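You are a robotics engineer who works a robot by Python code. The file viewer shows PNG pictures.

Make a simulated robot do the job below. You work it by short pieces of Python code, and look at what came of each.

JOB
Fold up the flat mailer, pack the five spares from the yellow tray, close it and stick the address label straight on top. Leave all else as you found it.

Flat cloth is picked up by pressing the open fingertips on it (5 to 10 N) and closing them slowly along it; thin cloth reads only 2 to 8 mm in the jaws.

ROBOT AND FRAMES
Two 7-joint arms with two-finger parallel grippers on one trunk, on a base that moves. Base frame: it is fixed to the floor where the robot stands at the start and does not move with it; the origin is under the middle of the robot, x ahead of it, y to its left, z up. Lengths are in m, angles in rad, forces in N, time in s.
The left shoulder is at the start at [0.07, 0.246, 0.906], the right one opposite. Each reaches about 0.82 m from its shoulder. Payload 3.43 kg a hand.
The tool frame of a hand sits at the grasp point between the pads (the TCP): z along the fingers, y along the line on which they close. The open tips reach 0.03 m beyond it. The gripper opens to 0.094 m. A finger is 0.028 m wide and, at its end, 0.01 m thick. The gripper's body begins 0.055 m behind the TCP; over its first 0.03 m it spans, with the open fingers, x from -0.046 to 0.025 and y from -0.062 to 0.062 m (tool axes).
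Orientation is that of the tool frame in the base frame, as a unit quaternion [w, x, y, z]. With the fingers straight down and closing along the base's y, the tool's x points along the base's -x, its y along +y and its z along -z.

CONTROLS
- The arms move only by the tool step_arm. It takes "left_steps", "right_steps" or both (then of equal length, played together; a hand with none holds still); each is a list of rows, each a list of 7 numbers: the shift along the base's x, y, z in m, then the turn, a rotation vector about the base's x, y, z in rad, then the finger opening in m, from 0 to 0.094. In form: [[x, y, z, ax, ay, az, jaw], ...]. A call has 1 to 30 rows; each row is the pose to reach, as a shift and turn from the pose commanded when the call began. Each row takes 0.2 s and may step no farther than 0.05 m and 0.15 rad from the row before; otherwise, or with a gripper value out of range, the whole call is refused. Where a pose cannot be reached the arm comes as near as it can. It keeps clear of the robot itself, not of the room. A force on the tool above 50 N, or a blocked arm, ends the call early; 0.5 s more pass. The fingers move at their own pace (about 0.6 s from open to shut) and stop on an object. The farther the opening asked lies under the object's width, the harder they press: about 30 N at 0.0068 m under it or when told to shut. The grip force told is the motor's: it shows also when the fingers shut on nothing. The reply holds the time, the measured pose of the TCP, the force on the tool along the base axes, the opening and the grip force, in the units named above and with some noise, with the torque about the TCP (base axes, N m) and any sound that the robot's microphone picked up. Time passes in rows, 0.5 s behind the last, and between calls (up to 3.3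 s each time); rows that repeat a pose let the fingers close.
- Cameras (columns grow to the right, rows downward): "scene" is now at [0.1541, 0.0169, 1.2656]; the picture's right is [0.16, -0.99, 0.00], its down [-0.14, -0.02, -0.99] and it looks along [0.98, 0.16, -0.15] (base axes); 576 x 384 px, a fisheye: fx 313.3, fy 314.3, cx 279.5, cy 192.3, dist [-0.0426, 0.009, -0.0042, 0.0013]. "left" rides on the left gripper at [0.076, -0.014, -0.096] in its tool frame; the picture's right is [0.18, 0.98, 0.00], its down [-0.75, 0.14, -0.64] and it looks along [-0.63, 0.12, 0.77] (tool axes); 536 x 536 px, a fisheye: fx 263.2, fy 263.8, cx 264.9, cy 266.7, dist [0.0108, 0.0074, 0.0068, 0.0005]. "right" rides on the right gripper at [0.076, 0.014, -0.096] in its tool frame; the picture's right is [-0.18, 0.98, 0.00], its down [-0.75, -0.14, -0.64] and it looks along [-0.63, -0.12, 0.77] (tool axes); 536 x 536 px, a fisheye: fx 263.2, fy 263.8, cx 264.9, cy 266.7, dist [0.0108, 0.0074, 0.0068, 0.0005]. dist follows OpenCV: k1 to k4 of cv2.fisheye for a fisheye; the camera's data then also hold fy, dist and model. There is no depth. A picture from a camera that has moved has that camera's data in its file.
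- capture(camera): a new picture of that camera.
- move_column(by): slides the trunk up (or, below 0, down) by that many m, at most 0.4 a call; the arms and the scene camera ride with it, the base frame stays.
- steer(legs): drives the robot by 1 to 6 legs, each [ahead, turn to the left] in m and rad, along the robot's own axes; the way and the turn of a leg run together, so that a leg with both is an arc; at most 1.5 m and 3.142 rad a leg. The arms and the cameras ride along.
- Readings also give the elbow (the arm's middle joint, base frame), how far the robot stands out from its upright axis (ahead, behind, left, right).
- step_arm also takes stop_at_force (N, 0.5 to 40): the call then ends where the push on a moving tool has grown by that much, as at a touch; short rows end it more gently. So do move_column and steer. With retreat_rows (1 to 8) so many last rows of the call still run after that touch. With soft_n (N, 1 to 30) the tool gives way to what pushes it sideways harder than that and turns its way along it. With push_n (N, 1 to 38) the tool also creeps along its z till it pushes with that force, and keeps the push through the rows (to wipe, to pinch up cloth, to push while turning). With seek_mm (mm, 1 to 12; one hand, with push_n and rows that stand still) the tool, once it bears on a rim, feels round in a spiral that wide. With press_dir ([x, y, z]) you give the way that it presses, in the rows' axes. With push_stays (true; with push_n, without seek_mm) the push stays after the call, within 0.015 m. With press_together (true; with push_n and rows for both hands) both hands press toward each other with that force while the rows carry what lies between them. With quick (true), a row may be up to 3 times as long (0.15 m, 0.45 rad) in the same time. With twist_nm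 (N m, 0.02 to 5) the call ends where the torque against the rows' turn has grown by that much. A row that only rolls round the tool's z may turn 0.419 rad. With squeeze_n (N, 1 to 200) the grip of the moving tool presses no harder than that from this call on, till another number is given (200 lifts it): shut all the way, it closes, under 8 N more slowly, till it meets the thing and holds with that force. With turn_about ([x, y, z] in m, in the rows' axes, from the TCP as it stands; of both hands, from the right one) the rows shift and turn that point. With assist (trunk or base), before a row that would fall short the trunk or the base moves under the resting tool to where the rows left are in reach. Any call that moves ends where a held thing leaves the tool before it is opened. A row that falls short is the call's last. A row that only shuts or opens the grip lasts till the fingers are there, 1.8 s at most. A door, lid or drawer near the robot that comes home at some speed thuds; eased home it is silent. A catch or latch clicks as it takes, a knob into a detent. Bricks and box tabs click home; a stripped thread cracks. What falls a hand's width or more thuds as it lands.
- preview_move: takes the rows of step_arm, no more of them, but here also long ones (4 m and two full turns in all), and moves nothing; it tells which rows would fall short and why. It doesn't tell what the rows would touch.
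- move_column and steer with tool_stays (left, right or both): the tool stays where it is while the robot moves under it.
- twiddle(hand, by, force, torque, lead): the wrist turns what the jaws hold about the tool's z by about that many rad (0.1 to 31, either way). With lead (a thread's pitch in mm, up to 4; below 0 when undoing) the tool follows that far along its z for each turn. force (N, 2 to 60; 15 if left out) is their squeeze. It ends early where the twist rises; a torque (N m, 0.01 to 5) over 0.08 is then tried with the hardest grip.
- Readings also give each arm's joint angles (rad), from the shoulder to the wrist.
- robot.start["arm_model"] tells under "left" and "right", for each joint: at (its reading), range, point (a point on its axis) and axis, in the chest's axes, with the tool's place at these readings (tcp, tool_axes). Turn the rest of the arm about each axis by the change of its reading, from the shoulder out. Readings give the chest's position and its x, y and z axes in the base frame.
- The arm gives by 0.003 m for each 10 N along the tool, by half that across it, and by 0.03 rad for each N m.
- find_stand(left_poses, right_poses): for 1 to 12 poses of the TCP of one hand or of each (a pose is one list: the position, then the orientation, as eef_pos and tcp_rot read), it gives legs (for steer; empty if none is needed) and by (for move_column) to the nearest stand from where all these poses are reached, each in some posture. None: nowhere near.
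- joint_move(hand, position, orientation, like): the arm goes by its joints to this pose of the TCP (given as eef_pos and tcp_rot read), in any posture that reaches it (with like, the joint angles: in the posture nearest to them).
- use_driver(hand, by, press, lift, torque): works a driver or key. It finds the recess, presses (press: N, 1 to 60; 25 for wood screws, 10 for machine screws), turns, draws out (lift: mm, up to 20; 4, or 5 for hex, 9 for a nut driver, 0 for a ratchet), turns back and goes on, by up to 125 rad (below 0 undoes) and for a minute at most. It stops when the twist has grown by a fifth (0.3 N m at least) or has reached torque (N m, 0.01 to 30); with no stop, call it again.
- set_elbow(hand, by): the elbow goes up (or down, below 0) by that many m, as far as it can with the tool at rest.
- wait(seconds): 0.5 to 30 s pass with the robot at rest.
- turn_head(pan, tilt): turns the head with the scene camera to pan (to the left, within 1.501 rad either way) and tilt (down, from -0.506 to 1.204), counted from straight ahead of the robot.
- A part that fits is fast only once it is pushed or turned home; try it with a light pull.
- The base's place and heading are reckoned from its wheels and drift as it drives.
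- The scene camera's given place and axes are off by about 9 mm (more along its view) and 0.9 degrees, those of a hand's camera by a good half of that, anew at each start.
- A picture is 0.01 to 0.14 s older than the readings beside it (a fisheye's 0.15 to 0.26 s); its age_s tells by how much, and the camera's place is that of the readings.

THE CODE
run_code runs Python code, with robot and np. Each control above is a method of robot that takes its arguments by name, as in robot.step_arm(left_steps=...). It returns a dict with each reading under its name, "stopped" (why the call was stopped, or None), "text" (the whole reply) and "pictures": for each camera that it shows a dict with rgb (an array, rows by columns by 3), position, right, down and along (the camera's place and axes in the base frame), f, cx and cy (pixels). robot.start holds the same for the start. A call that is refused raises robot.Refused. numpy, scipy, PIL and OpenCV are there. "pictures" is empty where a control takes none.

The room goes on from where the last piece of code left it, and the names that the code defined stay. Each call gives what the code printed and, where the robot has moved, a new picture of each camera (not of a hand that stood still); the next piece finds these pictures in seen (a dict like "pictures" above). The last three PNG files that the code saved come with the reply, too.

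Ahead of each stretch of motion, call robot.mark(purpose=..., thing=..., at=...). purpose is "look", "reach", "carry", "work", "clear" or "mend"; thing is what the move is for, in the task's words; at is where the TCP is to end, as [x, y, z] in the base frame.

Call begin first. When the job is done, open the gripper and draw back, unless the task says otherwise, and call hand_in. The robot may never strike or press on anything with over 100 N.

Request:
begin()

```text
The code runs in /workdir/runs/start0.
clock: 0.0
left_eef_pos: [0.337, 0.1247, 1.0766]
left_tcp_rot: [0.0, -0.001, 1.0, 0.0]
left_contact_force: [-0.2, -0.1, -1.5]
left_moment: [-0.01, -0.03, 0.02]
left_finger_gap: 0.0941
left_gripper_force: 0.0
left_joint angles: [2.749, 0.609, 1.271, 1.667, 1.628, 2.429, -2.997]
left_elbow: [0.1749, 0.3904, 1.1389]
right_eef_pos: [0.3834, -0.18, 1.1056]
right_tcp_rot: [0.0, -0.001, 1.0, 0.001]
right_contact_force: [0.1, 0.1, 0.3]
right_moment: [-0.03, 0.0, 0.01]
right_finger_gap: 0.094
right_gripper_force: 0.1
right_joint angles: [2.96, 0.503, 0.848, 1.466, 0.445, -2.442, 1.63]
right_elbow: [0.1374, -0.3659, 1.165]
trunk travel left (down, up): [-0.486, 0.354]
robot x, y, heading: [0.0012, -0.0005, 0.002]
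stands out: [0.436, 0.272, 0.463, 0.447]
chest position: [0.0008, 0.0002, 0.9051]
chest axes: [[1.0, 0.0, -0.0001], [0.0, 1.0, 0.0], [0.0001, 0.0, 1.0]]
head pan, tilt: [0.162, 0.145]
at 0 s; pictures: scene, right, left
```

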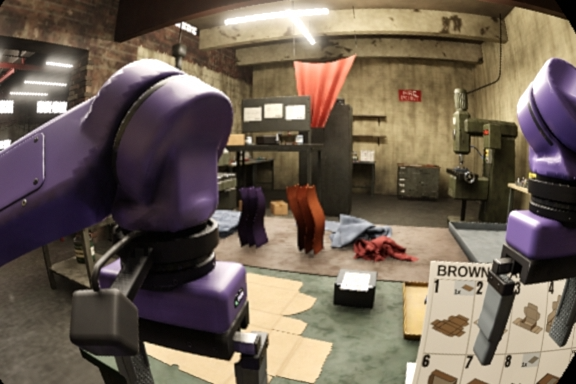

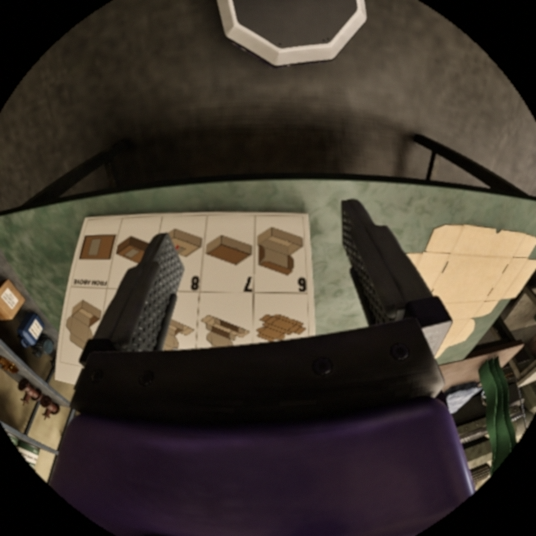

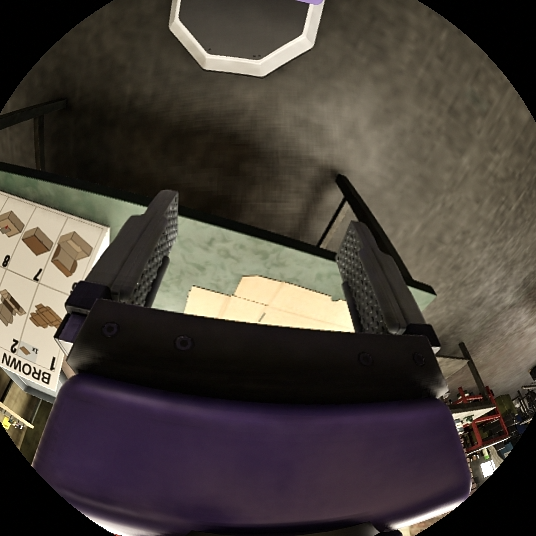

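```python
print(robot.start.keys())
for k,v in robot.start.items():
    if k not in ('pictures','text'): print(k, v)
for c,p in robot.start['pictures'].items():
    print(c,{k:v for k,v in p.items() if k!='rgb'})
robot.mark(purpose="look", thing="table with the mailer", at=[0.337,0.1247,1.0766])
r=robot.turn_head(pan=0.0,tilt=0.7)
print(r['text'])
```

```text
dict_keys(['stopped', 'text', 'clock', 'left_eef_pos', 'left_tcp_rot', 'left_contact_force', 'left_moment', 'left_finger_gap', 'left_gripper_force', 'left_joint angles', 'left_elbow', 'right_eef_pos', 'right_tcp_rot', 'right_contact_force', 'right_moment', 'right_finger_gap', 'right_gripper_force', 'right_joint angles', 'right_elbow', 'trunk travel left (down, up)', 'robot x, y, heading', 'stands out', 'chest position', 'chest axes', 'head pan, tilt', 'pictures', 'arm_model'])
stopped None
clock 0.0
left_eef_pos [0.337, 0.1247, 1.0766]
left_tcp_rot [0.0, -0.001, 1.0, 0.0]
left_contact_force [-0.2, -0.1, -1.5]
left_moment [-0.01, -0.03, 0.02]
left_finger_gap 0.0941
left_gripper_force 0.0
left_joint angles [2.749, 0.609, 1.271, 1.667, 1.628, 2.429, -2.997]
left_elbow [0.1749, 0.3904, 1.1389]
right_eef_pos [0.3834, -0.18, 1.1056]
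right_tcp_rot [0.0, -0.001, 1.0, 0.001]
right_contact_force [0.1, 0.1, 0.3]
right_moment [-0.03, 0.0, 0.01]
right_finger_gap 0.094
right_gripper_force 0.1
right_joint angles [2.96, 0.503, 0.848, 1.466, 0.445, -2.442, 1.63]
right_elbow [0.1374, -0.3659, 1.165]
trunk travel left (down, up) [-0.486, 0.354]
robot x, y, heading [0.0012, -0.0005, 0.002]
stands out [0.436, 0.272, 0.463, 0.447]
chest position [0.0008, 0.0002, 0.9051]
chest axes [[1.0, 0.0, -0.0001], [0.0, 1.0, 0.0], [0.0001, 0.0, 1.0]]
head pan, tilt [0.162, 0.145]
arm_model {'left': {'at': [2.74889, 0.60999, 1.27043, 1.66766, 1.62752, 2.42915, -2.99638], 'range': [[-1.15192, 2.96706], [-0.40143, 2.56563], [-2.56563, 2.56563], [0.03491, 2.51327], [-2.86234, 2.86234], [-2.86234, 2.86234], [-3.00197, 3.00197]], 'point': [[0.0699, 0.1771, 0.0001], [0.0699, 0.2463, 0.0001], [0.0972, 0.296, 0.0659], [0.175, 0.3889, 0.231], [0.2339, 0.3143, 0.2884], [0.3362, 0.1244, 0.3606], [0.3362, 0.1244, 0.3056]], 'axis': [[0.0, -1.0, 0.0], [-0.9239, 0.0, 0.3827], [-0.3137, -0.5728, -0.7573], [0.8177, 0.2425, -0.5221], [-0.4501, 0.8347, -0.3173], [0.1253, 0.8569, 0.5001], [0.0002, 0.0001, 1.0]], 'slides': [False, False, False, False, False, False, False], 'tcp': [0.3362, 0.1244, 0.1706], 'tool_axes': [[-1.0, -0.0001, 0.0002], [-0.0001, 1.0, -0.0001], [-0.0002, -0.0001, -1.0]]}, 'right': {'at': [2.96008, 0.50353, 0.84753, 1.46608, 0.44593, -2.44206, 1.62996], 'range': [[-1.15192, 2.96706], [-0.40143, 2.56563], [-2.56563, 2.56563], [0.03491, 2.51327], [-2.86234, 2.86234], [-2.86234, 2.86234], [-3.00197, 3.00197]], 'point': [[0.0699, -0.1771, 0.0001], [0.0699, -0.2463, 0.0001], [0.0836, -0.2882, 0.0749], [0.1369, -0.3665, 0.2565], [0.2174, -0.3182, 0.316], [0.3831, -0.1812, 0.39], [0.3832, -0.1811, 0.335]], 'axis': [[0.0, -1.0, 0.0],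 [0.9836, 0.0, -0.1804], [0.158, -0.4825, 0.8615], [-0.6798, 0.5797, 0.4493], [0.7288, 0.6027, 0.3251], [0.8649, 0.0533, -0.4992], [0.0011, 0.0012, -1.0]], 'slides': [False, False, False, False, False, False, False], 'tcp': [0.3833, -0.181, 0.2], 'tool_axes': [[-1.0, -0.0018, -0.0011], [-0.0018, 1.0, 0.0012], [0.0011, 0.0012, -1.0]]}}
scene {'position': array([0.1541, 0.0169, 1.2656]), 'right': array([ 0.1609, -0.987 ,  0.    ]), 'down': array([-0.1434, -0.0233, -0.9894]), 'along': array([ 0.9765,  0.1592, -0.1452]), 'f': 313.3, 'cx': 279.5, 'cy': 192.3, 'fy': 314.3, 'dist': array([-0.0426,  0.009 , -0.0042,  0.0013]), 'model': 'fisheye', 'age_s': 0.203}
right {'position': array([ 0.3052, -0.1677,  1.2008]), 'right': array([0.1814, 0.9834, 0.0027]), 'down': array([ 0.7533, -0.1408,  0.6425]), 'along': array([ 0.6322, -0.1144, -0.7663]), 'f': 263.2, 'cx': 264.9, 'cy': 266.7, 'fy': 263.8, 'dist': array([0.0108, 0.0074, 0.0068, 0.0005]), 'model': 'fisheye', 'age_s': 0.252}
left {'position': array([0.2606, 0.1118, 1.1722]), 'right': array([-0.1831,  0.9831, -0.0017]), 'down': array([0.753 , 0.1414, 0.6426]), 'along': array([ 0.6319,  0.1164, -0.7662]), 'f': 263.2, 'cx': 264.9, 'cy': 266.7, 'fy': 263.8, 'dist': array([0.0108, 0.0074, 0.0068, 0.0005]), 'model': 'fisheye', 'age_s': 0.186}
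clock: 1.4
left_eef_pos: [0.337, 0.1247, 1.0766]
left_tcp_rot: [0.0, -0.001, 1.0, 0.0]
left_contact_force: [-0.4, -0.5, 0.0]
left_moment: [-0.03, 0.01, -0.04]
left_finger_gap: 0.0941
left_gripper_force: 0.1
left_joint angles: [2.749, 0.609, 1.271, 1.667, 1.628, 2.429, -2.997]
left_elbow: [0.1749, 0.3904, 1.1389]
right_eef_pos: [0.3834, -0.18, 1.1056]
right_tcp_rot: [0.0, -0.001, 1.0, 0.001]
right_contact_force: [0.3, -0.1, 0.2]
right_moment: [0.03, 0.0, -0.02]
right_finger_gap: 0.094
right_gripper_force: 0.0
right_joint angles: [2.96, 0.503, 0.848, 1.466, 0.445, -2.442, 1.63]
right_elbow: [0.1374, -0.3659, 1.165]
trunk travel left (down, up): [-0.486, 0.354]
robot x, y, heading: [0.0012, -0.0005, 0.002]
stands out: [0.436, 0.272, 0.463, 0.447]
chest position: [0.0008, 0.0002, 0.9051]
chest axes: [[1.0, 0.0, -0.0001], [0.0, 1.0, 0.0], [0.0001, 0.0, 1.0]]
head pan, tilt: [0.0, 0.702]
at 1 s; pictures: scene
```

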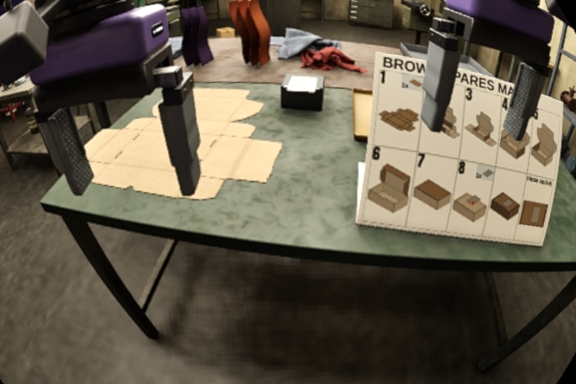

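```python
import cv2, os
from PIL import Image
from scipy.spatial.transform import Rotation as R
np.set_printoptions(precision=4, suppress=True)
def cap(c):
    r=robot.capture(camera=c)
    return r['pictures'][c] if 'pictures' in r and c in r['pictures'] else r
def KD(p):
    return np.array([[p['f'],0,p['cx']],[0,p['fy'],p['cy']],[0,0,1.]]), np.array(p['dist'],float).reshape(4,1)
def Rc(p): return np.stack([p['right'],p['down'],p['along']],1)
def ray(p,uv):
    uv=np.atleast_2d(np.array(uv,float))
    x=(uv[:,0]-p['cx'])/p['f']; y=(uv[:,1]-p['cy'])/p['fy']
    td=np.hypot(x,y); k=p['dist']; t=td.copy()
    for i in range(15):
        f=t*(1+k[0]*t**2+k[1]*t**4+k[2]*t**6+k[3]*t**8)-td
        df=1+3*k[0]*t**2+5*k[1]*t**4+7*k[2]*t**6+9*k[3]*t**8
        t-=f/df
    s=np.sin(t)/np.maximum(td,1e-9)
    d=np.stack([x*s,y*s,np.cos(t)],1)
    return d@Rc(p).T
def proj(p,P):
    P=np.atleast_2d(np.array(P,float))
    d=(P-p['position'])@Rc(p)
    rr=np.hypot(d[:,0],d[:,1]); t=np.arctan2(rr,d[:,2]); k=p['dist']
    td=t*(1+k[0]*t**2+k[1]*t**4+k[2]*t**6+k[3]*t**8)
    s=td/np.maximum(rr,1e-9)
    return np.stack([p['cx']+p['f']*d[:,0]*s,p['cy']+p['fy']*d[:,1]*s],1)
def onz(p,uv,z):
    d=ray(p,uv); t=(z-p['position'][2])/d[:,2]
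    return p['position']+d*t[:,None]
def tri(obs):
    A=np.zeros((3,3));b=np.zeros(3)
    for p,uv in obs:
        d=ray(p,uv)[0]; M=np.eye(3)-np.outer(d,d); A+=M; b+=M@p['position']
    X=np.linalg.solve(A,b)
    return X,[np.round(proj(p,X)[0]-np.array(uv),1).tolist() for p,uv in obs]
def save(img,name):
    Image.fromarray(np.ascontiguousarray(img)).save(name)
def crop(p,x0,y0,x1,y1,s=4,name='crop.png',grid=None,rot=False):
    im=p['rgb'] if isinstance(p,dict) else p
    c=cv2.resize(im[y0:y1,x0:x1],None,fx=s,fy=s,interpolation=cv2.INTER_CUBIC)
    if grid:
        c=c.copy()
        for x in range((x0//grid+1)*grid,x1,grid):
            X=int((x-x0+.5)*s); cv2.line(c,(X,0),(X,8),(255,0,0),1); cv2.putText(c,str(x),(X-10,20),0,0.35,(255,0,0),1)
        for y in range((y0//grid+1)*grid,y1,grid):
            Y=int((y-y0+.5)*s); cv2.line(c,(0,Y),(8,Y),(255,0,0),1); cv2.putText(c,str(y),(10,Y+4),0,0.35,(255,0,0),1)
    if rot: c=c[::-1,::-1]
    if name: save(c,name)
    return c
def avgcap(c,n=6):
    ps=[cap(c) for i in range(n)]
    p=dict(ps[-1]); p['rgb']=np.mean([q['rgb'].astype(float) for q in ps],0).round().astype(np.uint8); return p
S1=avgcap('scene'); R1=avgcap('right'); L1=avgcap('left')
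print({k:v for k,v in S1.items() if k!='rgb'})
crop(S1,340,40,576,260,5,'a.png')
crop(R1,40,200,330,390,4,'b.png',rot=True)
crop(S1,30,60,380,230,4,'c.png',grid=20)
```

```text
{'position': array([ 0.1448, -0.0001,  1.2085]), 'right': array([-0.0005, -1.    ,  0.    ]), 'down': array([-0.6454,  0.0004, -0.7639]), 'along': array([ 0.7639, -0.0004, -0.6454]), 'f': 313.3, 'cx': 279.5, 'cy': 192.3, 'fy': 314.3, 'dist': array([-0.0426,  0.009 , -0.0042,  0.0013]), 'model': 'fisheye', 'age_s': 0.202}
at 1 s; pictures: a.png, b.png, c.png
```

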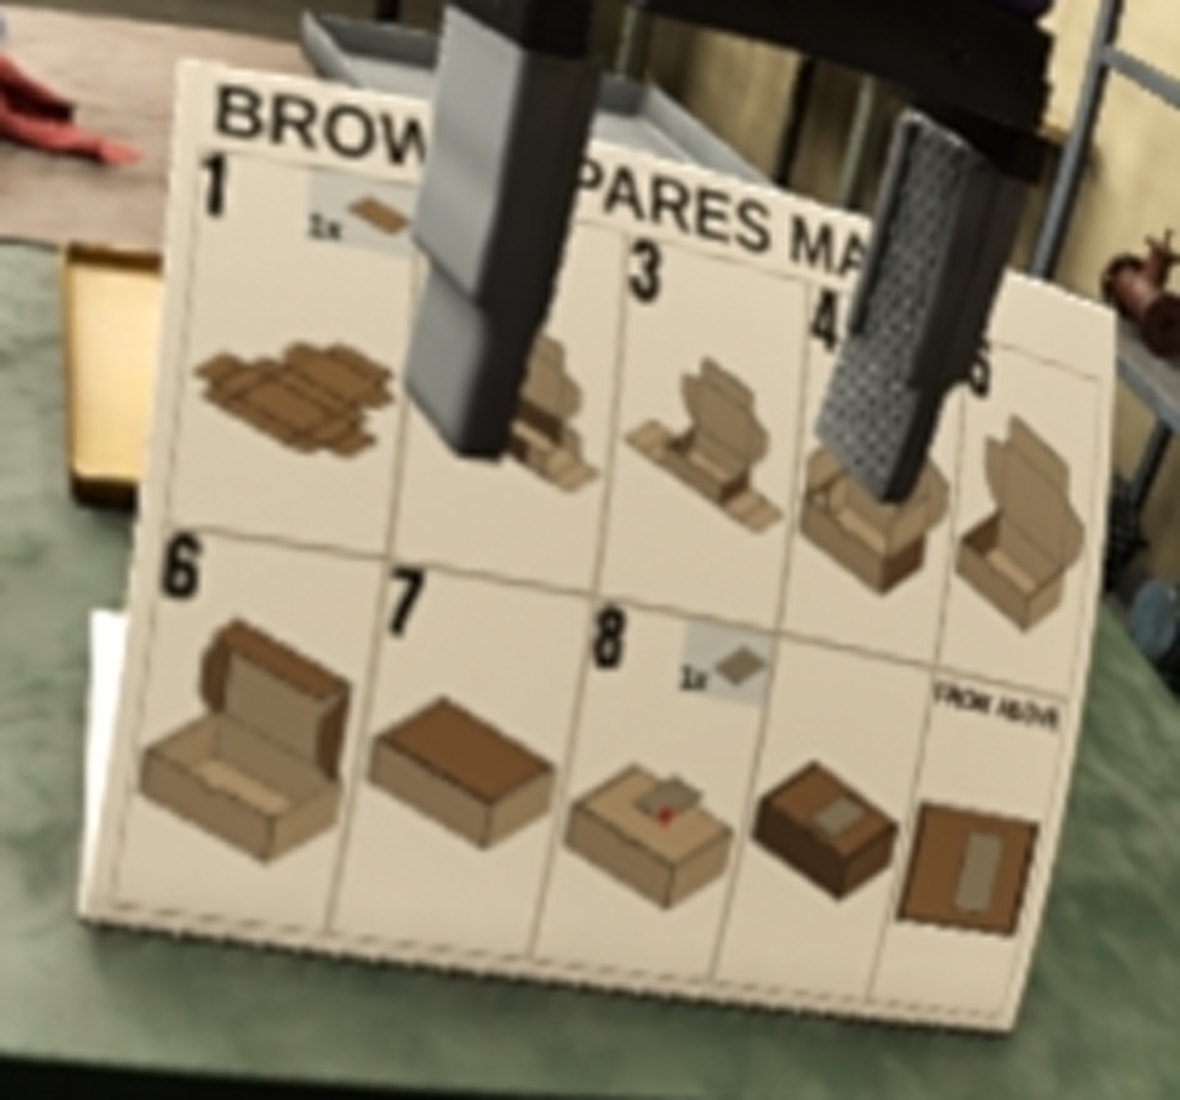

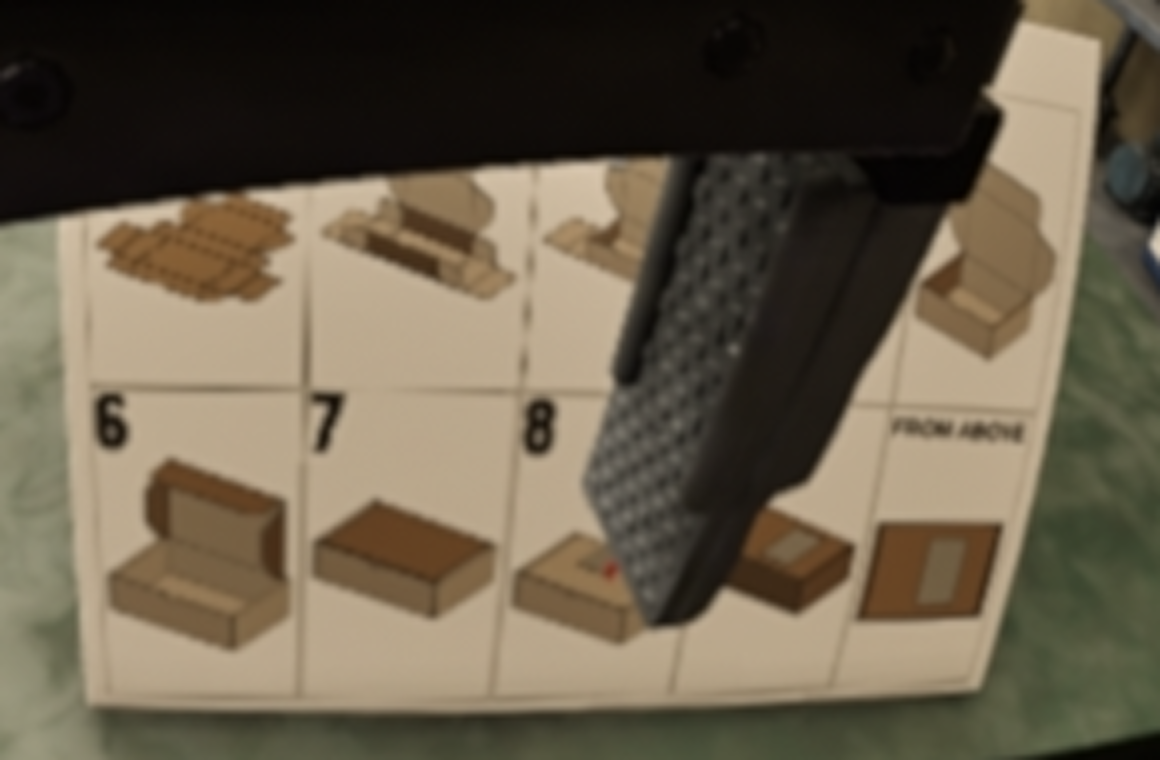

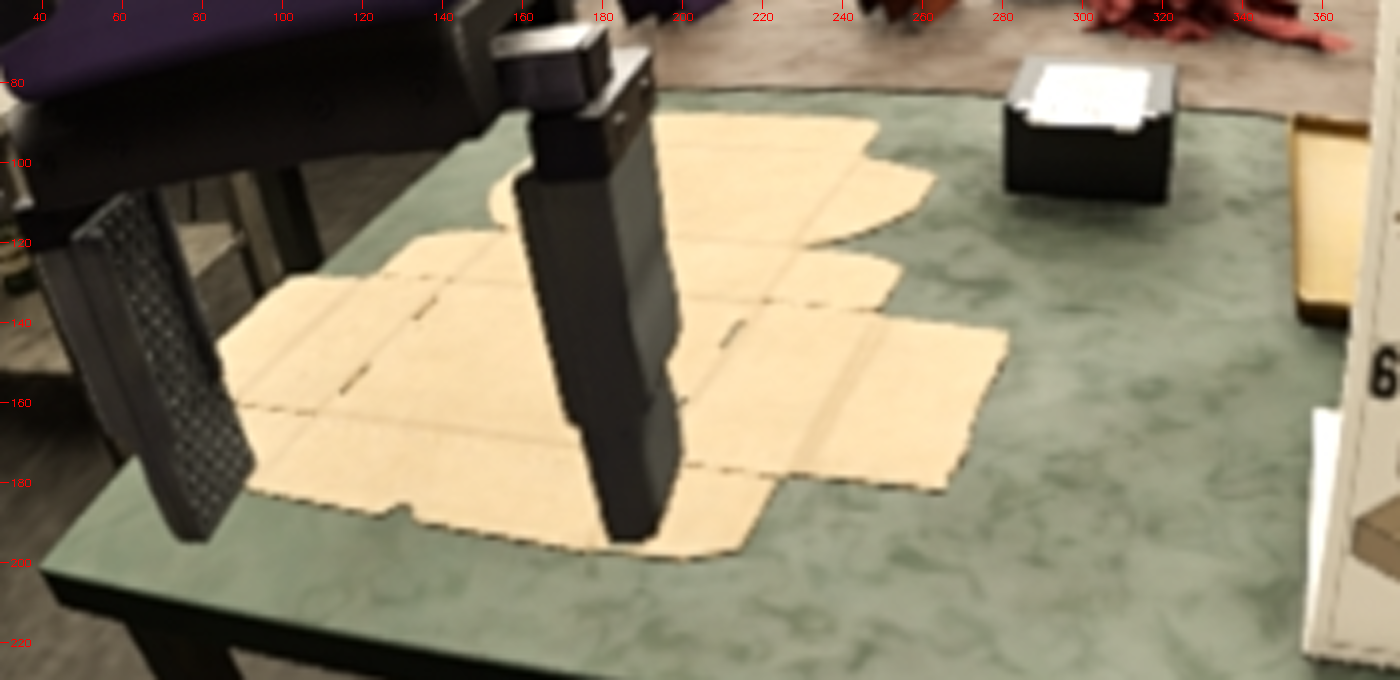

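```python
crop(R1,390,190,536,380,6,'a.png',grid=10)
crop(L1,160,230,460,350,4,'b.png',grid=20)
crop(L1,0,150,130,410,4,'c.png',grid=20)
```

```text
at 1 s; pictures: a.png, b.png, c.png
```

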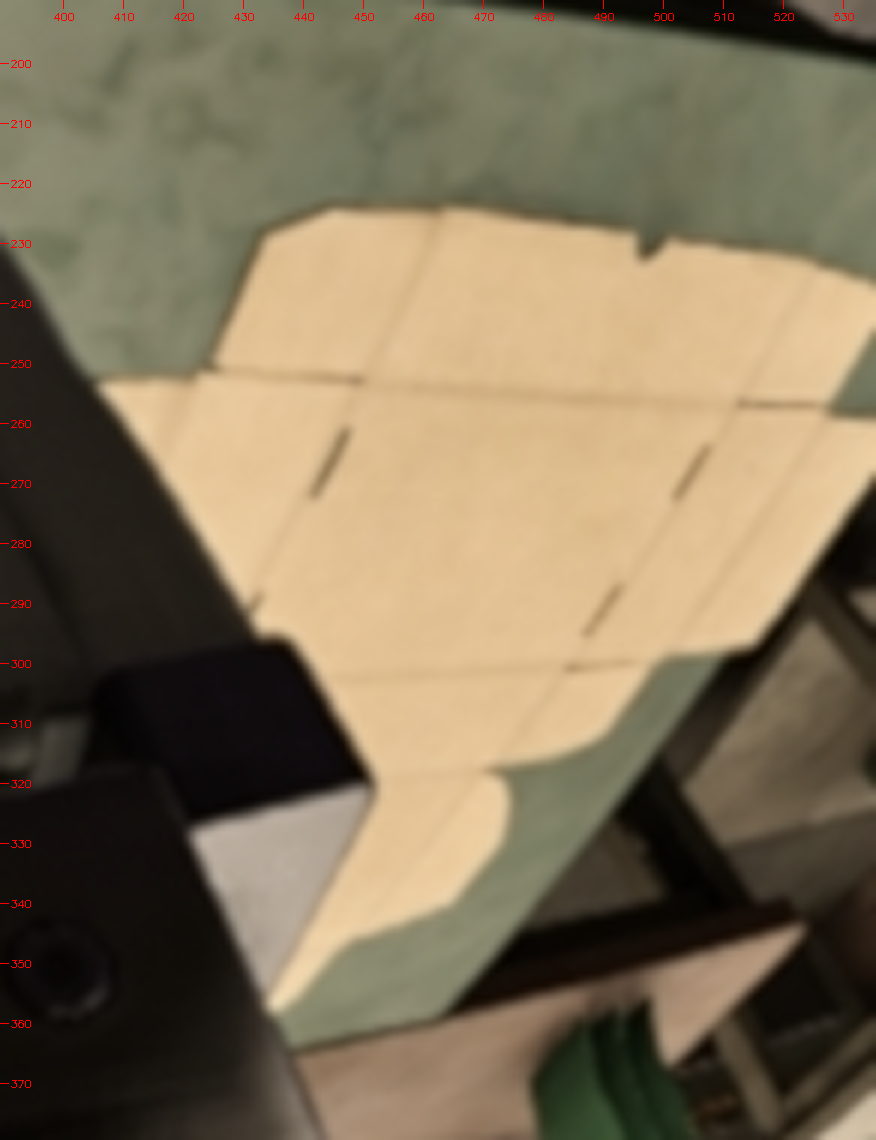

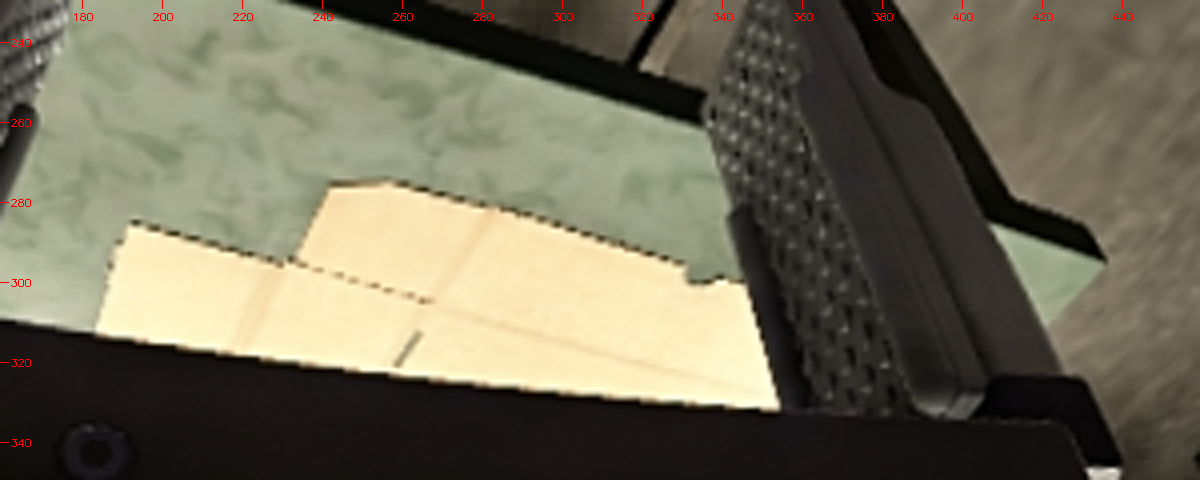

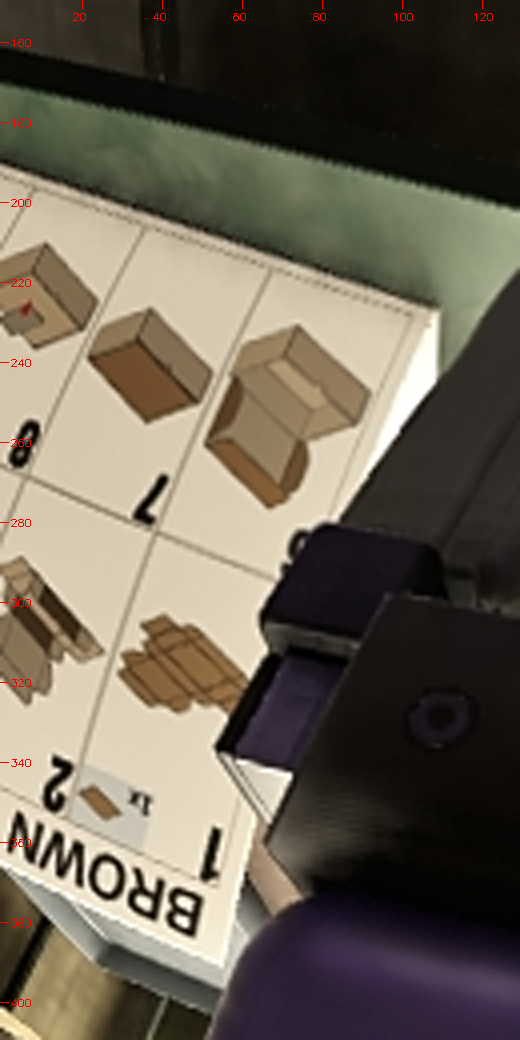

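```python
for n,o in dict(A=[(S1,(265.5,182)),(L1,(192,284.5))],
 B=[(S1,(224,179)),(L1,(233.5,294.5)),(R1,(425,250.5))],
 C=[(S1,(130,186)),(L1,(335,299.5)),(R1,(497.5,232))],
 D=[(S1,(214.5,197)),(L1,(241.5,275.5)),(R1,(433.5,228.3))],
 T=[(S1,(39.5,201)),(L1,(436.5,294))],
 slotLn=[(S1,(118,154)),(R1,(504.7,268))],slotLf=[(S1,(136,136.5)),(R1,(490,291))],
 cardBL=[(S1,(356,223)),(L1,(108.5,227)),(R1,(307.5,213))],
 cardTL=[(S1,(375.5,52)),(L1,(54,390))],
 cardBR=[(S1,(542,246)),(R1,(85,217))],
 cardTR=[(S1,(562.5,102)),(R1,(55,379))],
 ).items():
    print(n,*tri(o))
def topview(p,z,x0,x1,y0,y1,res=0.001,name=None,grid=0.05):
    xs=np.arange(x1,x0,-res); ys=np.arange(y1,y0,-res)
    X,Y=np.meshgrid(xs,ys,indexing='ij')
    uv=proj(p,np.stack([X.ravel(),Y.ravel(),np.full(X.size,z)],1)).astype(np.float32)
    im=cv2.remap(p['rgb'],uv[:,0].reshape(X.shape),uv[:,1].reshape(X.shape),cv2.INTER_CUBIC)
    if grid:
        for x in np.arange(np.ceil(x0/grid)*grid,x1,grid):
            r=int(round((x1-x)/res)); cv2.line(im,(0,r),(10,r),(255,0,0),1); cv2.putText(im,'%.2f'%x,(12,r+4),0,0.4,(255,0,0),1)
            for y in np.arange(np.ceil(y0/grid)*grid,y1,grid):
                c=int(round((y1-y)/res)); cv2.drawMarker(im,(c,r),(255,0,0),cv2.MARKER_CROSS,5,1)
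        for y in np.arange(np.ceil(y0/grid)*grid,y1,grid):
            c=int(round((y1-y)/res)); cv2.line(im,(c,0),(c,10),(255,0,0),1); cv2.putText(im,'%.2f'%y,(c-15,22),0,0.4,(255,0,0),1)
    if name: save(im,name)
    return im
```

```text
A [0.638 0.031 0.811] [[-1.5, 3.0], [-1.9, 2.8]]
B [0.6524 0.1165 0.8062] [[-0.4, 3.6], [-1.4, 2.1], [0.9, 1.1]]
C [0.6321 0.3294 0.8043] [[0.4, 3.8], [-0.9, 2.3], [1.4, 1.1]]
D [0.5983 0.1272 0.8048] [[0.3, 3.3], [-1.0, 2.0], [1.1, 1.0]]
T [0.519  0.5029 0.8676] [[0.5, 0.4], [0.6, 0.4]]
slotLn [0.7574 0.4142 0.812 ] [[1.0, 2.5], [1.5, 2.0]]
slotLf [0.8353 0.3902 0.8169] [[0.8, 2.2], [1.2, 1.8]]
cardBL [ 0.5281 -0.1344  0.8056] [[-2.4, 2.8], [-2.3, 1.9], [-0.4, 0.5]]
cardTL [ 0.6871 -0.1727  1.0695] [[-0.4, 4.6], [-1.5, 4.7]]
cardBR [ 0.43   -0.5414  0.8237] [[-3.1, -1.0], [-3.9, -1.2]]
cardTR [ 0.5362 -0.5166  1.0964] [[-3.8, -0.4], [-5.7, -0.4]]
at 1 s; pictures: none, as the robot has not moved
```

```python
topview(S1,0.808,0.3,1.4,-0.7,0.8,0.00125,'a.png',0.1)
topview(R1,0.808,0.3,1.4,-0.7,0.8,0.00125,'b.png',0.1)
```

```text
at 1 s; pictures: a.png, b.png
```

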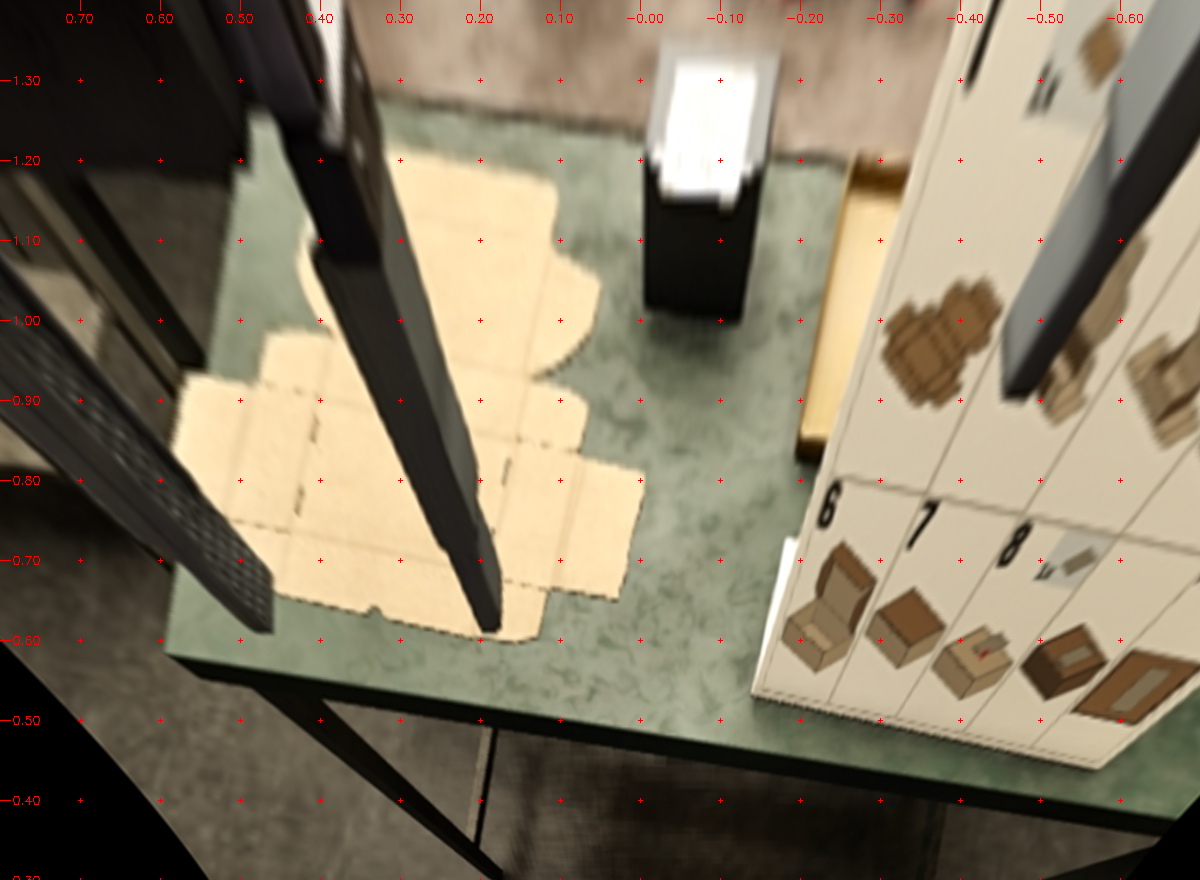

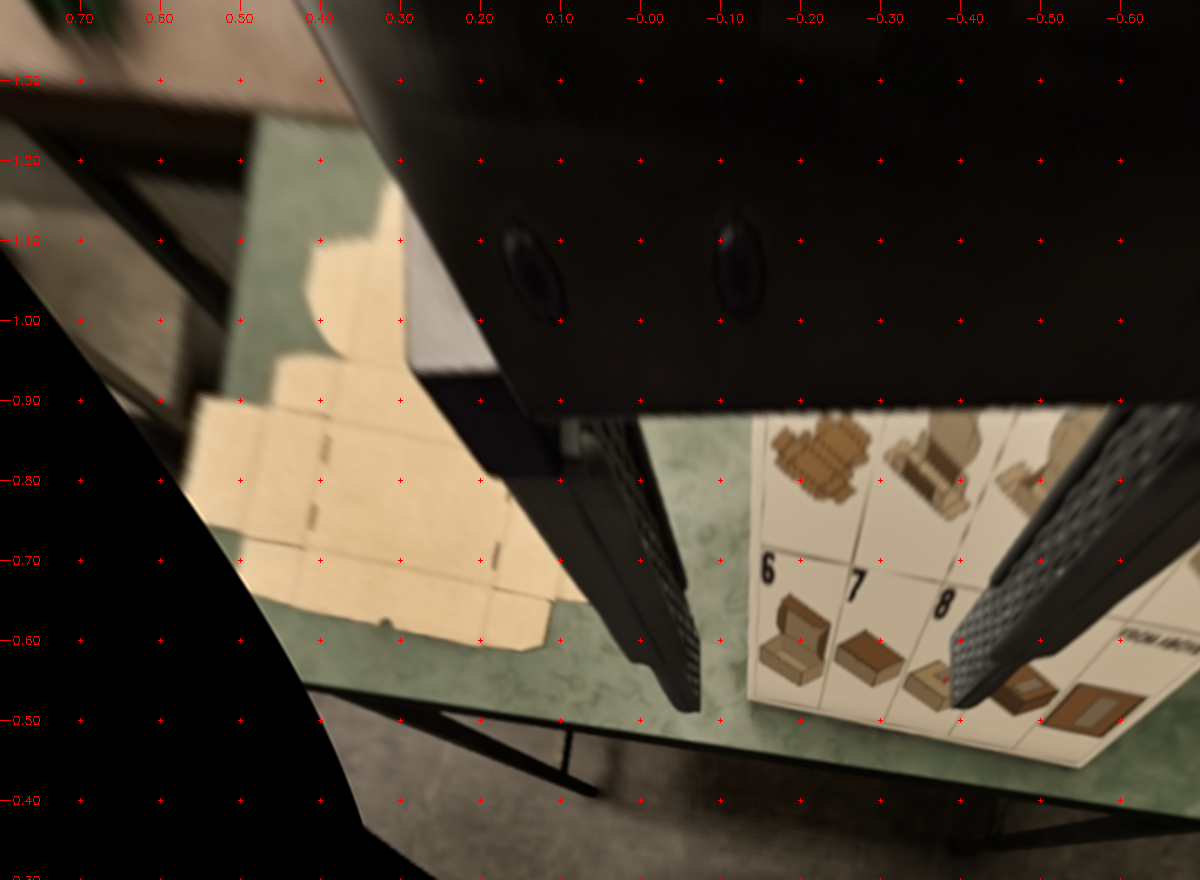

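```python
robot.mark(purpose="look", thing="yellow tray behind the card", at=[0.3834,-0.18,1.4056])
r=robot.move_column(by=0.30)
print(r['text'])
S2=avgcap('scene'); R2=avgcap('right'); L2=avgcap('left')
crop(S2,0,0,576,384,2,'a.png',grid=20)
```

```text
clock: 5.7
left_eef_pos: [0.3358, 0.1237, 1.3756]
left_tcp_rot: [0.0, -0.001, 1.0, 0.0]
left_contact_force: [-0.7, -0.1, -0.1]
left_moment: [0.01, -0.02, -0.02]
left_finger_gap: 0.0941
left_gripper_force: 0.0
left_joint angles: [2.749, 0.609, 1.269, 1.667, 1.627, 2.431, -2.998]
left_elbow: [0.1735, 0.3892, 1.4378]
right_eef_pos: [0.3842, -0.1802, 1.4056]
right_tcp_rot: [-0.001, -0.001, 1.0, 0.001]
right_contact_force: [-0.8, -0.4, 0.7]
right_moment: [0.0, 0.0, 0.03]
right_finger_gap: 0.094
right_gripper_force: 0.1
right_joint angles: [2.962, 0.501, 0.845, 1.464, 0.447, -2.442, 1.627]
right_elbow: [0.1385, -0.3669, 1.4607]
trunk travel left (down, up): [-0.786, 0.054]
robot x, y, heading: [0.0012, -0.0005, 0.002]
stands out: [0.436, 0.272, 0.463, 0.446]
chest position: [-0.0004, -0.0012, 1.2059]
chest axes: [[1.0, 0.0, -0.0001], [0.0, 1.0, 0.0], [0.0001, 0.0, 1.0]]
head pan, tilt: [0.0, 0.702]
at 6 s; pictures: scene, right, left, a.png
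```

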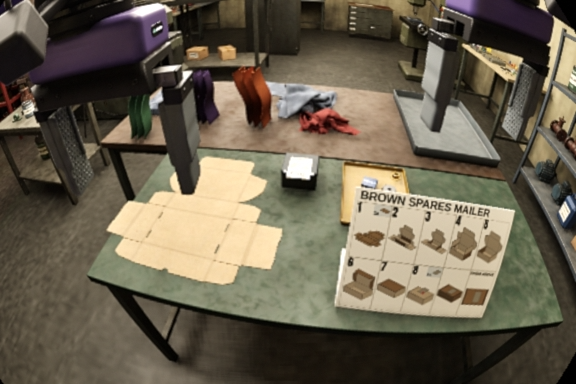

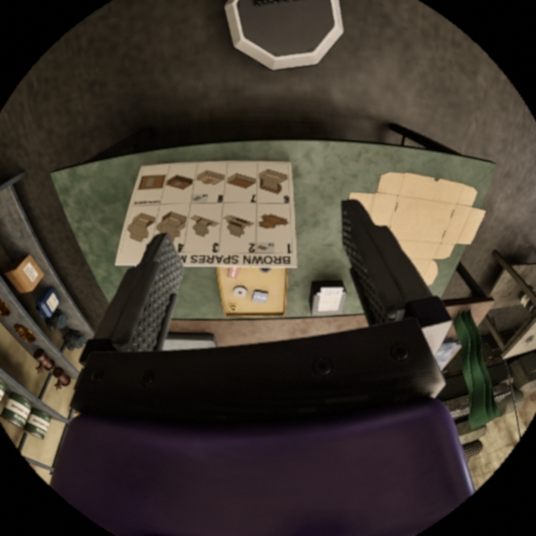

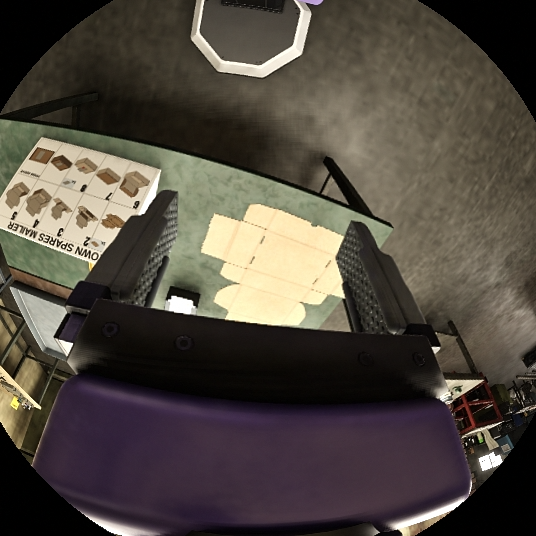

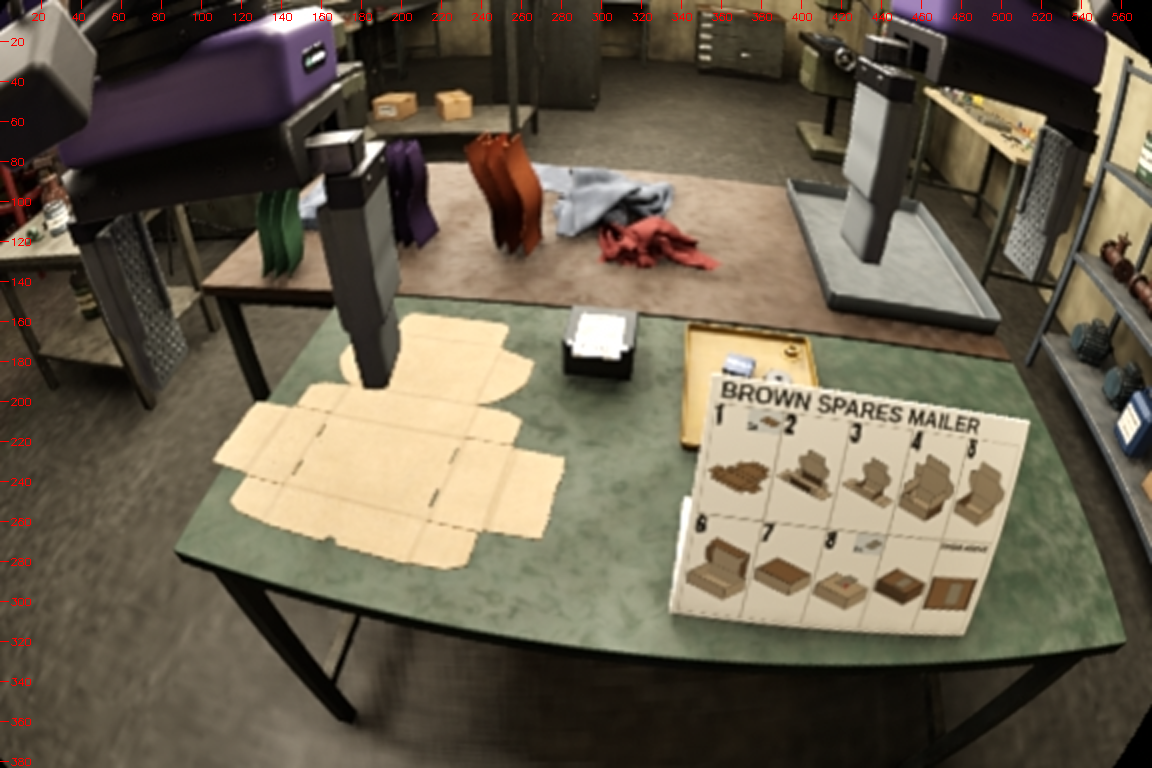

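```python
topview(S2,0.808,0.3,1.4,-1.0,0.8,0.00125,'a.png',0.1)
crop(R2,205,250,365,330,8,'b.png',rot=True)
crop(S2,345,180,525,325,7,'c.png')
```

```text
at 6 s; pictures: a.png, b.png, c.png
```

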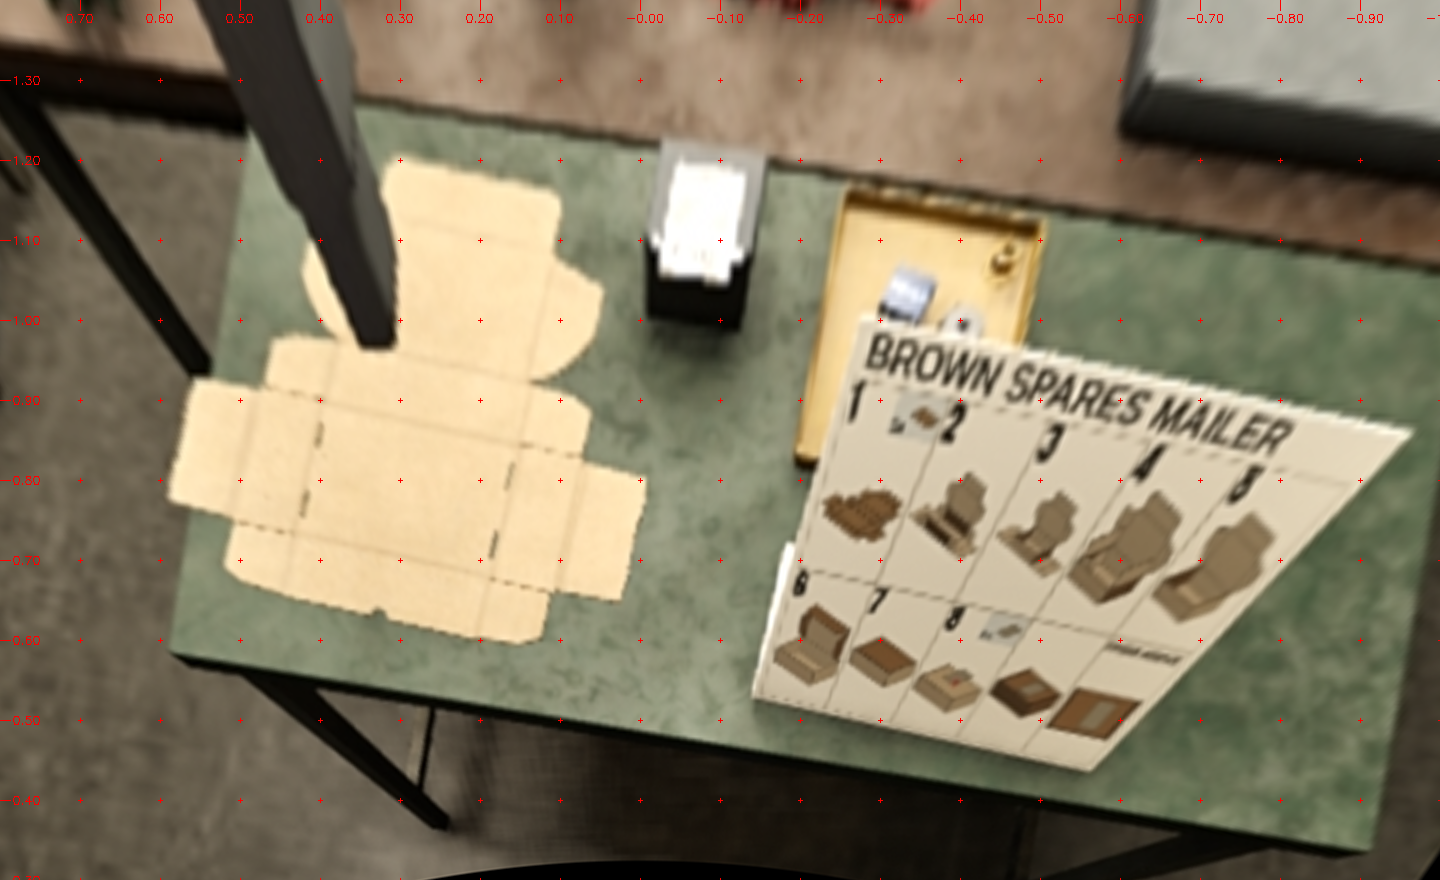

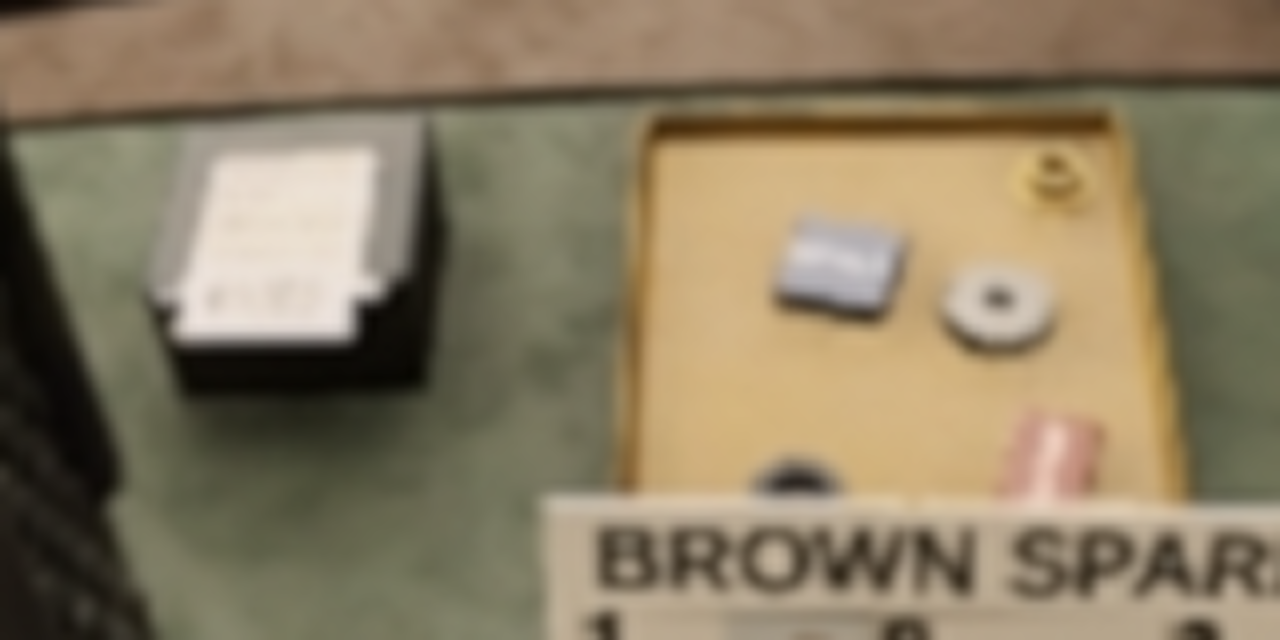

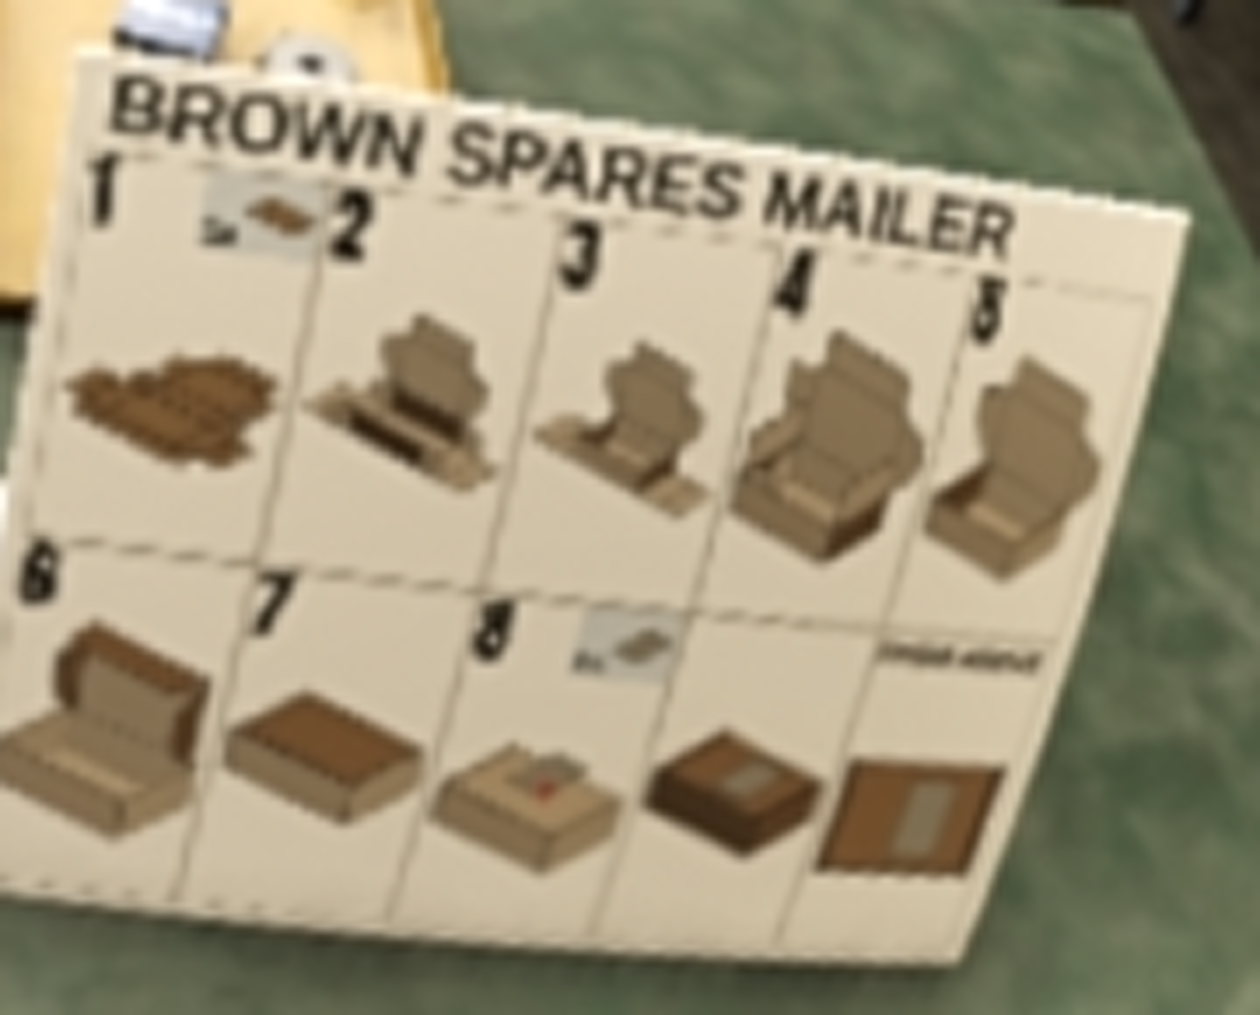

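```python
print('leg L',onz(S2,(175,361),0),onz(S1,(153,338),0))
print('leg R',onz(S1,(482,370),0))
for a,b in [((277,65),(275,69)),((225,38),(234,45)),((333,60),(318,64)),((367,18),(343,29))]:
    print(tri([(R1,a),(R2,b)]))
for a,b in [((205,68),(218,72)),((262,76),(262,77)),((314,48),(301,54)),((170,22),(192,32))]:
    print(tri([(L1,a),(L2,b)]))
for n,o in dict(
 cardBL=[(S1,(356,223)),(L1,(108.5,227)),(R1,(307.5,213)),(S2,(335,304.5)),(R2,(292,162.5))],
 cardTL=[(S1,(375.5,52)),(L1,(54,390)),(S2,(356,186.5)),(R2,(296.5,267.5))],
 cardBR=[(S1,(542,246)),(R1,(85,217)),(S2,(482,317)),(R2,(141,165))],
 cardTR=[(S1,(562.5,102)),(R1,(55,379)),(S2,(514.5,210.5)),(R2,(115,265))],
 ).items():
    print(n,*tri(o))
crop(L2,170,0,340,90,6,'a.png',grid=20)
def quadview(p,TL,TR,BL,W,H,name=None):
    u,v=np.meshgrid((np.arange(W)+.5)/W,(np.arange(H)+.5)/H)
    P=TL+u.reshape(-1,1)*(TR-TL)+v.reshape(-1,1)*(BL-TL)
    uv=proj(p,P).astype(np.float32)
    im=cv2.remap(p['rgb'],uv[:,0].reshape(H,W),uv[:,1].reshape(H,W),cv2.INTER_CUBIC)
    if name: save(im,name)
    return im
def cardview(p,uvs,name,W=1470,H=1040):
    d=ray(p,uvs); c=d.mean(0); c/=np.linalg.norm(c)
    a=np.cross(c,[0,0,1.]); a/=np.linalg.norm(a); b=np.cross(c,a)
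    q=np.stack([d@a/(d@c),d@b/(d@c)],1).astype(np.float32)
    Hm=cv2.getPerspectiveTransform(np.float32([[0,0],[W,0],[W,H],[0,H]]),q)
    u,v=np.meshgrid(np.arange(W),np.arange(H))
    g=cv2.perspectiveTransform(np.stack([u,v],-1).astype(np.float32),Hm).reshape(-1,2)
    uv=proj(p,p['position']+c+g[:,:1]*a+g[:,1:]*b).astype(np.float32)
    im=cv2.remap(p['rgb'],uv[:,0].reshape(H,W),uv[:,1].reshape(H,W),cv2.INTER_CUBIC); save(im,name)
cardview(R1,[(317,400),(55,379),(85,217),(307.5,213)],'b.png')
cardview(S2,[(356,186.5),(514.5,210.5),(482,317),(335,304.5)],'c.png')
```

```text
leg L [[0.6165 0.5264 0.    ]] [[0.6159 0.539  0.    ]]
leg R [[ 0.3793 -0.8821  0.    ]]
(array([ 0.2702, -0.128 ,  0.5214]), [[1.1, -0.4], [-0.8, 0.3]])
(array([ 0.0888, -0.2812,  0.0439]), [[0.3, -0.9], [-0.2, 0.7]])
(array([0.2587, 0.083 , 0.205 ]), [[0.2, 0.0], [-0.2, -0.0]])
(array([0.1077, 0.2154, 0.2265]), [[-0.4, -1.1], [0.3, 0.8]])
(array([ 0.2419, -0.1282,  0.0582]), [[0.3, 0.8], [-0.2, -0.6]])
(array([0.258 , 0.1085, 1.122 ]), [[-12.8, -11.8], [1.8, 1.7]])
(array([0.0867, 0.2573, 0.0792]), [[-1.4, -1.0], [1.2, 0.7]])
(array([ 0.0584, -0.279 ,  0.0929]), [[0.9, -1.1], [-0.7, 0.8]])
cardBL [ 0.5315 -0.1364  0.8039] [[-1.9, 2.0], [-2.5, 2.9], [-1.5, 1.9], [-2.1, 1.2], [-0.9, -0.7]]
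cardTL [ 0.6768 -0.1685  1.0725] [[-0.9, 4.4], [-2.9, 4.5], [-1.5, 1.0], [-0.9, 1.1]]
cardBR [ 0.4349 -0.551   0.8166] [[-3.2, -0.9], [-4.1, 0.2], [-2.0, -0.3], [-2.0, -1.2]]
cardTR [ 0.5799 -0.577   1.0815] [[-3.4, 0.8], [-4.9, 2.3], [-2.7, -0.1], [-3.1, -1.0]]
at 6 s; pictures: a.png, b.png, c.png
```

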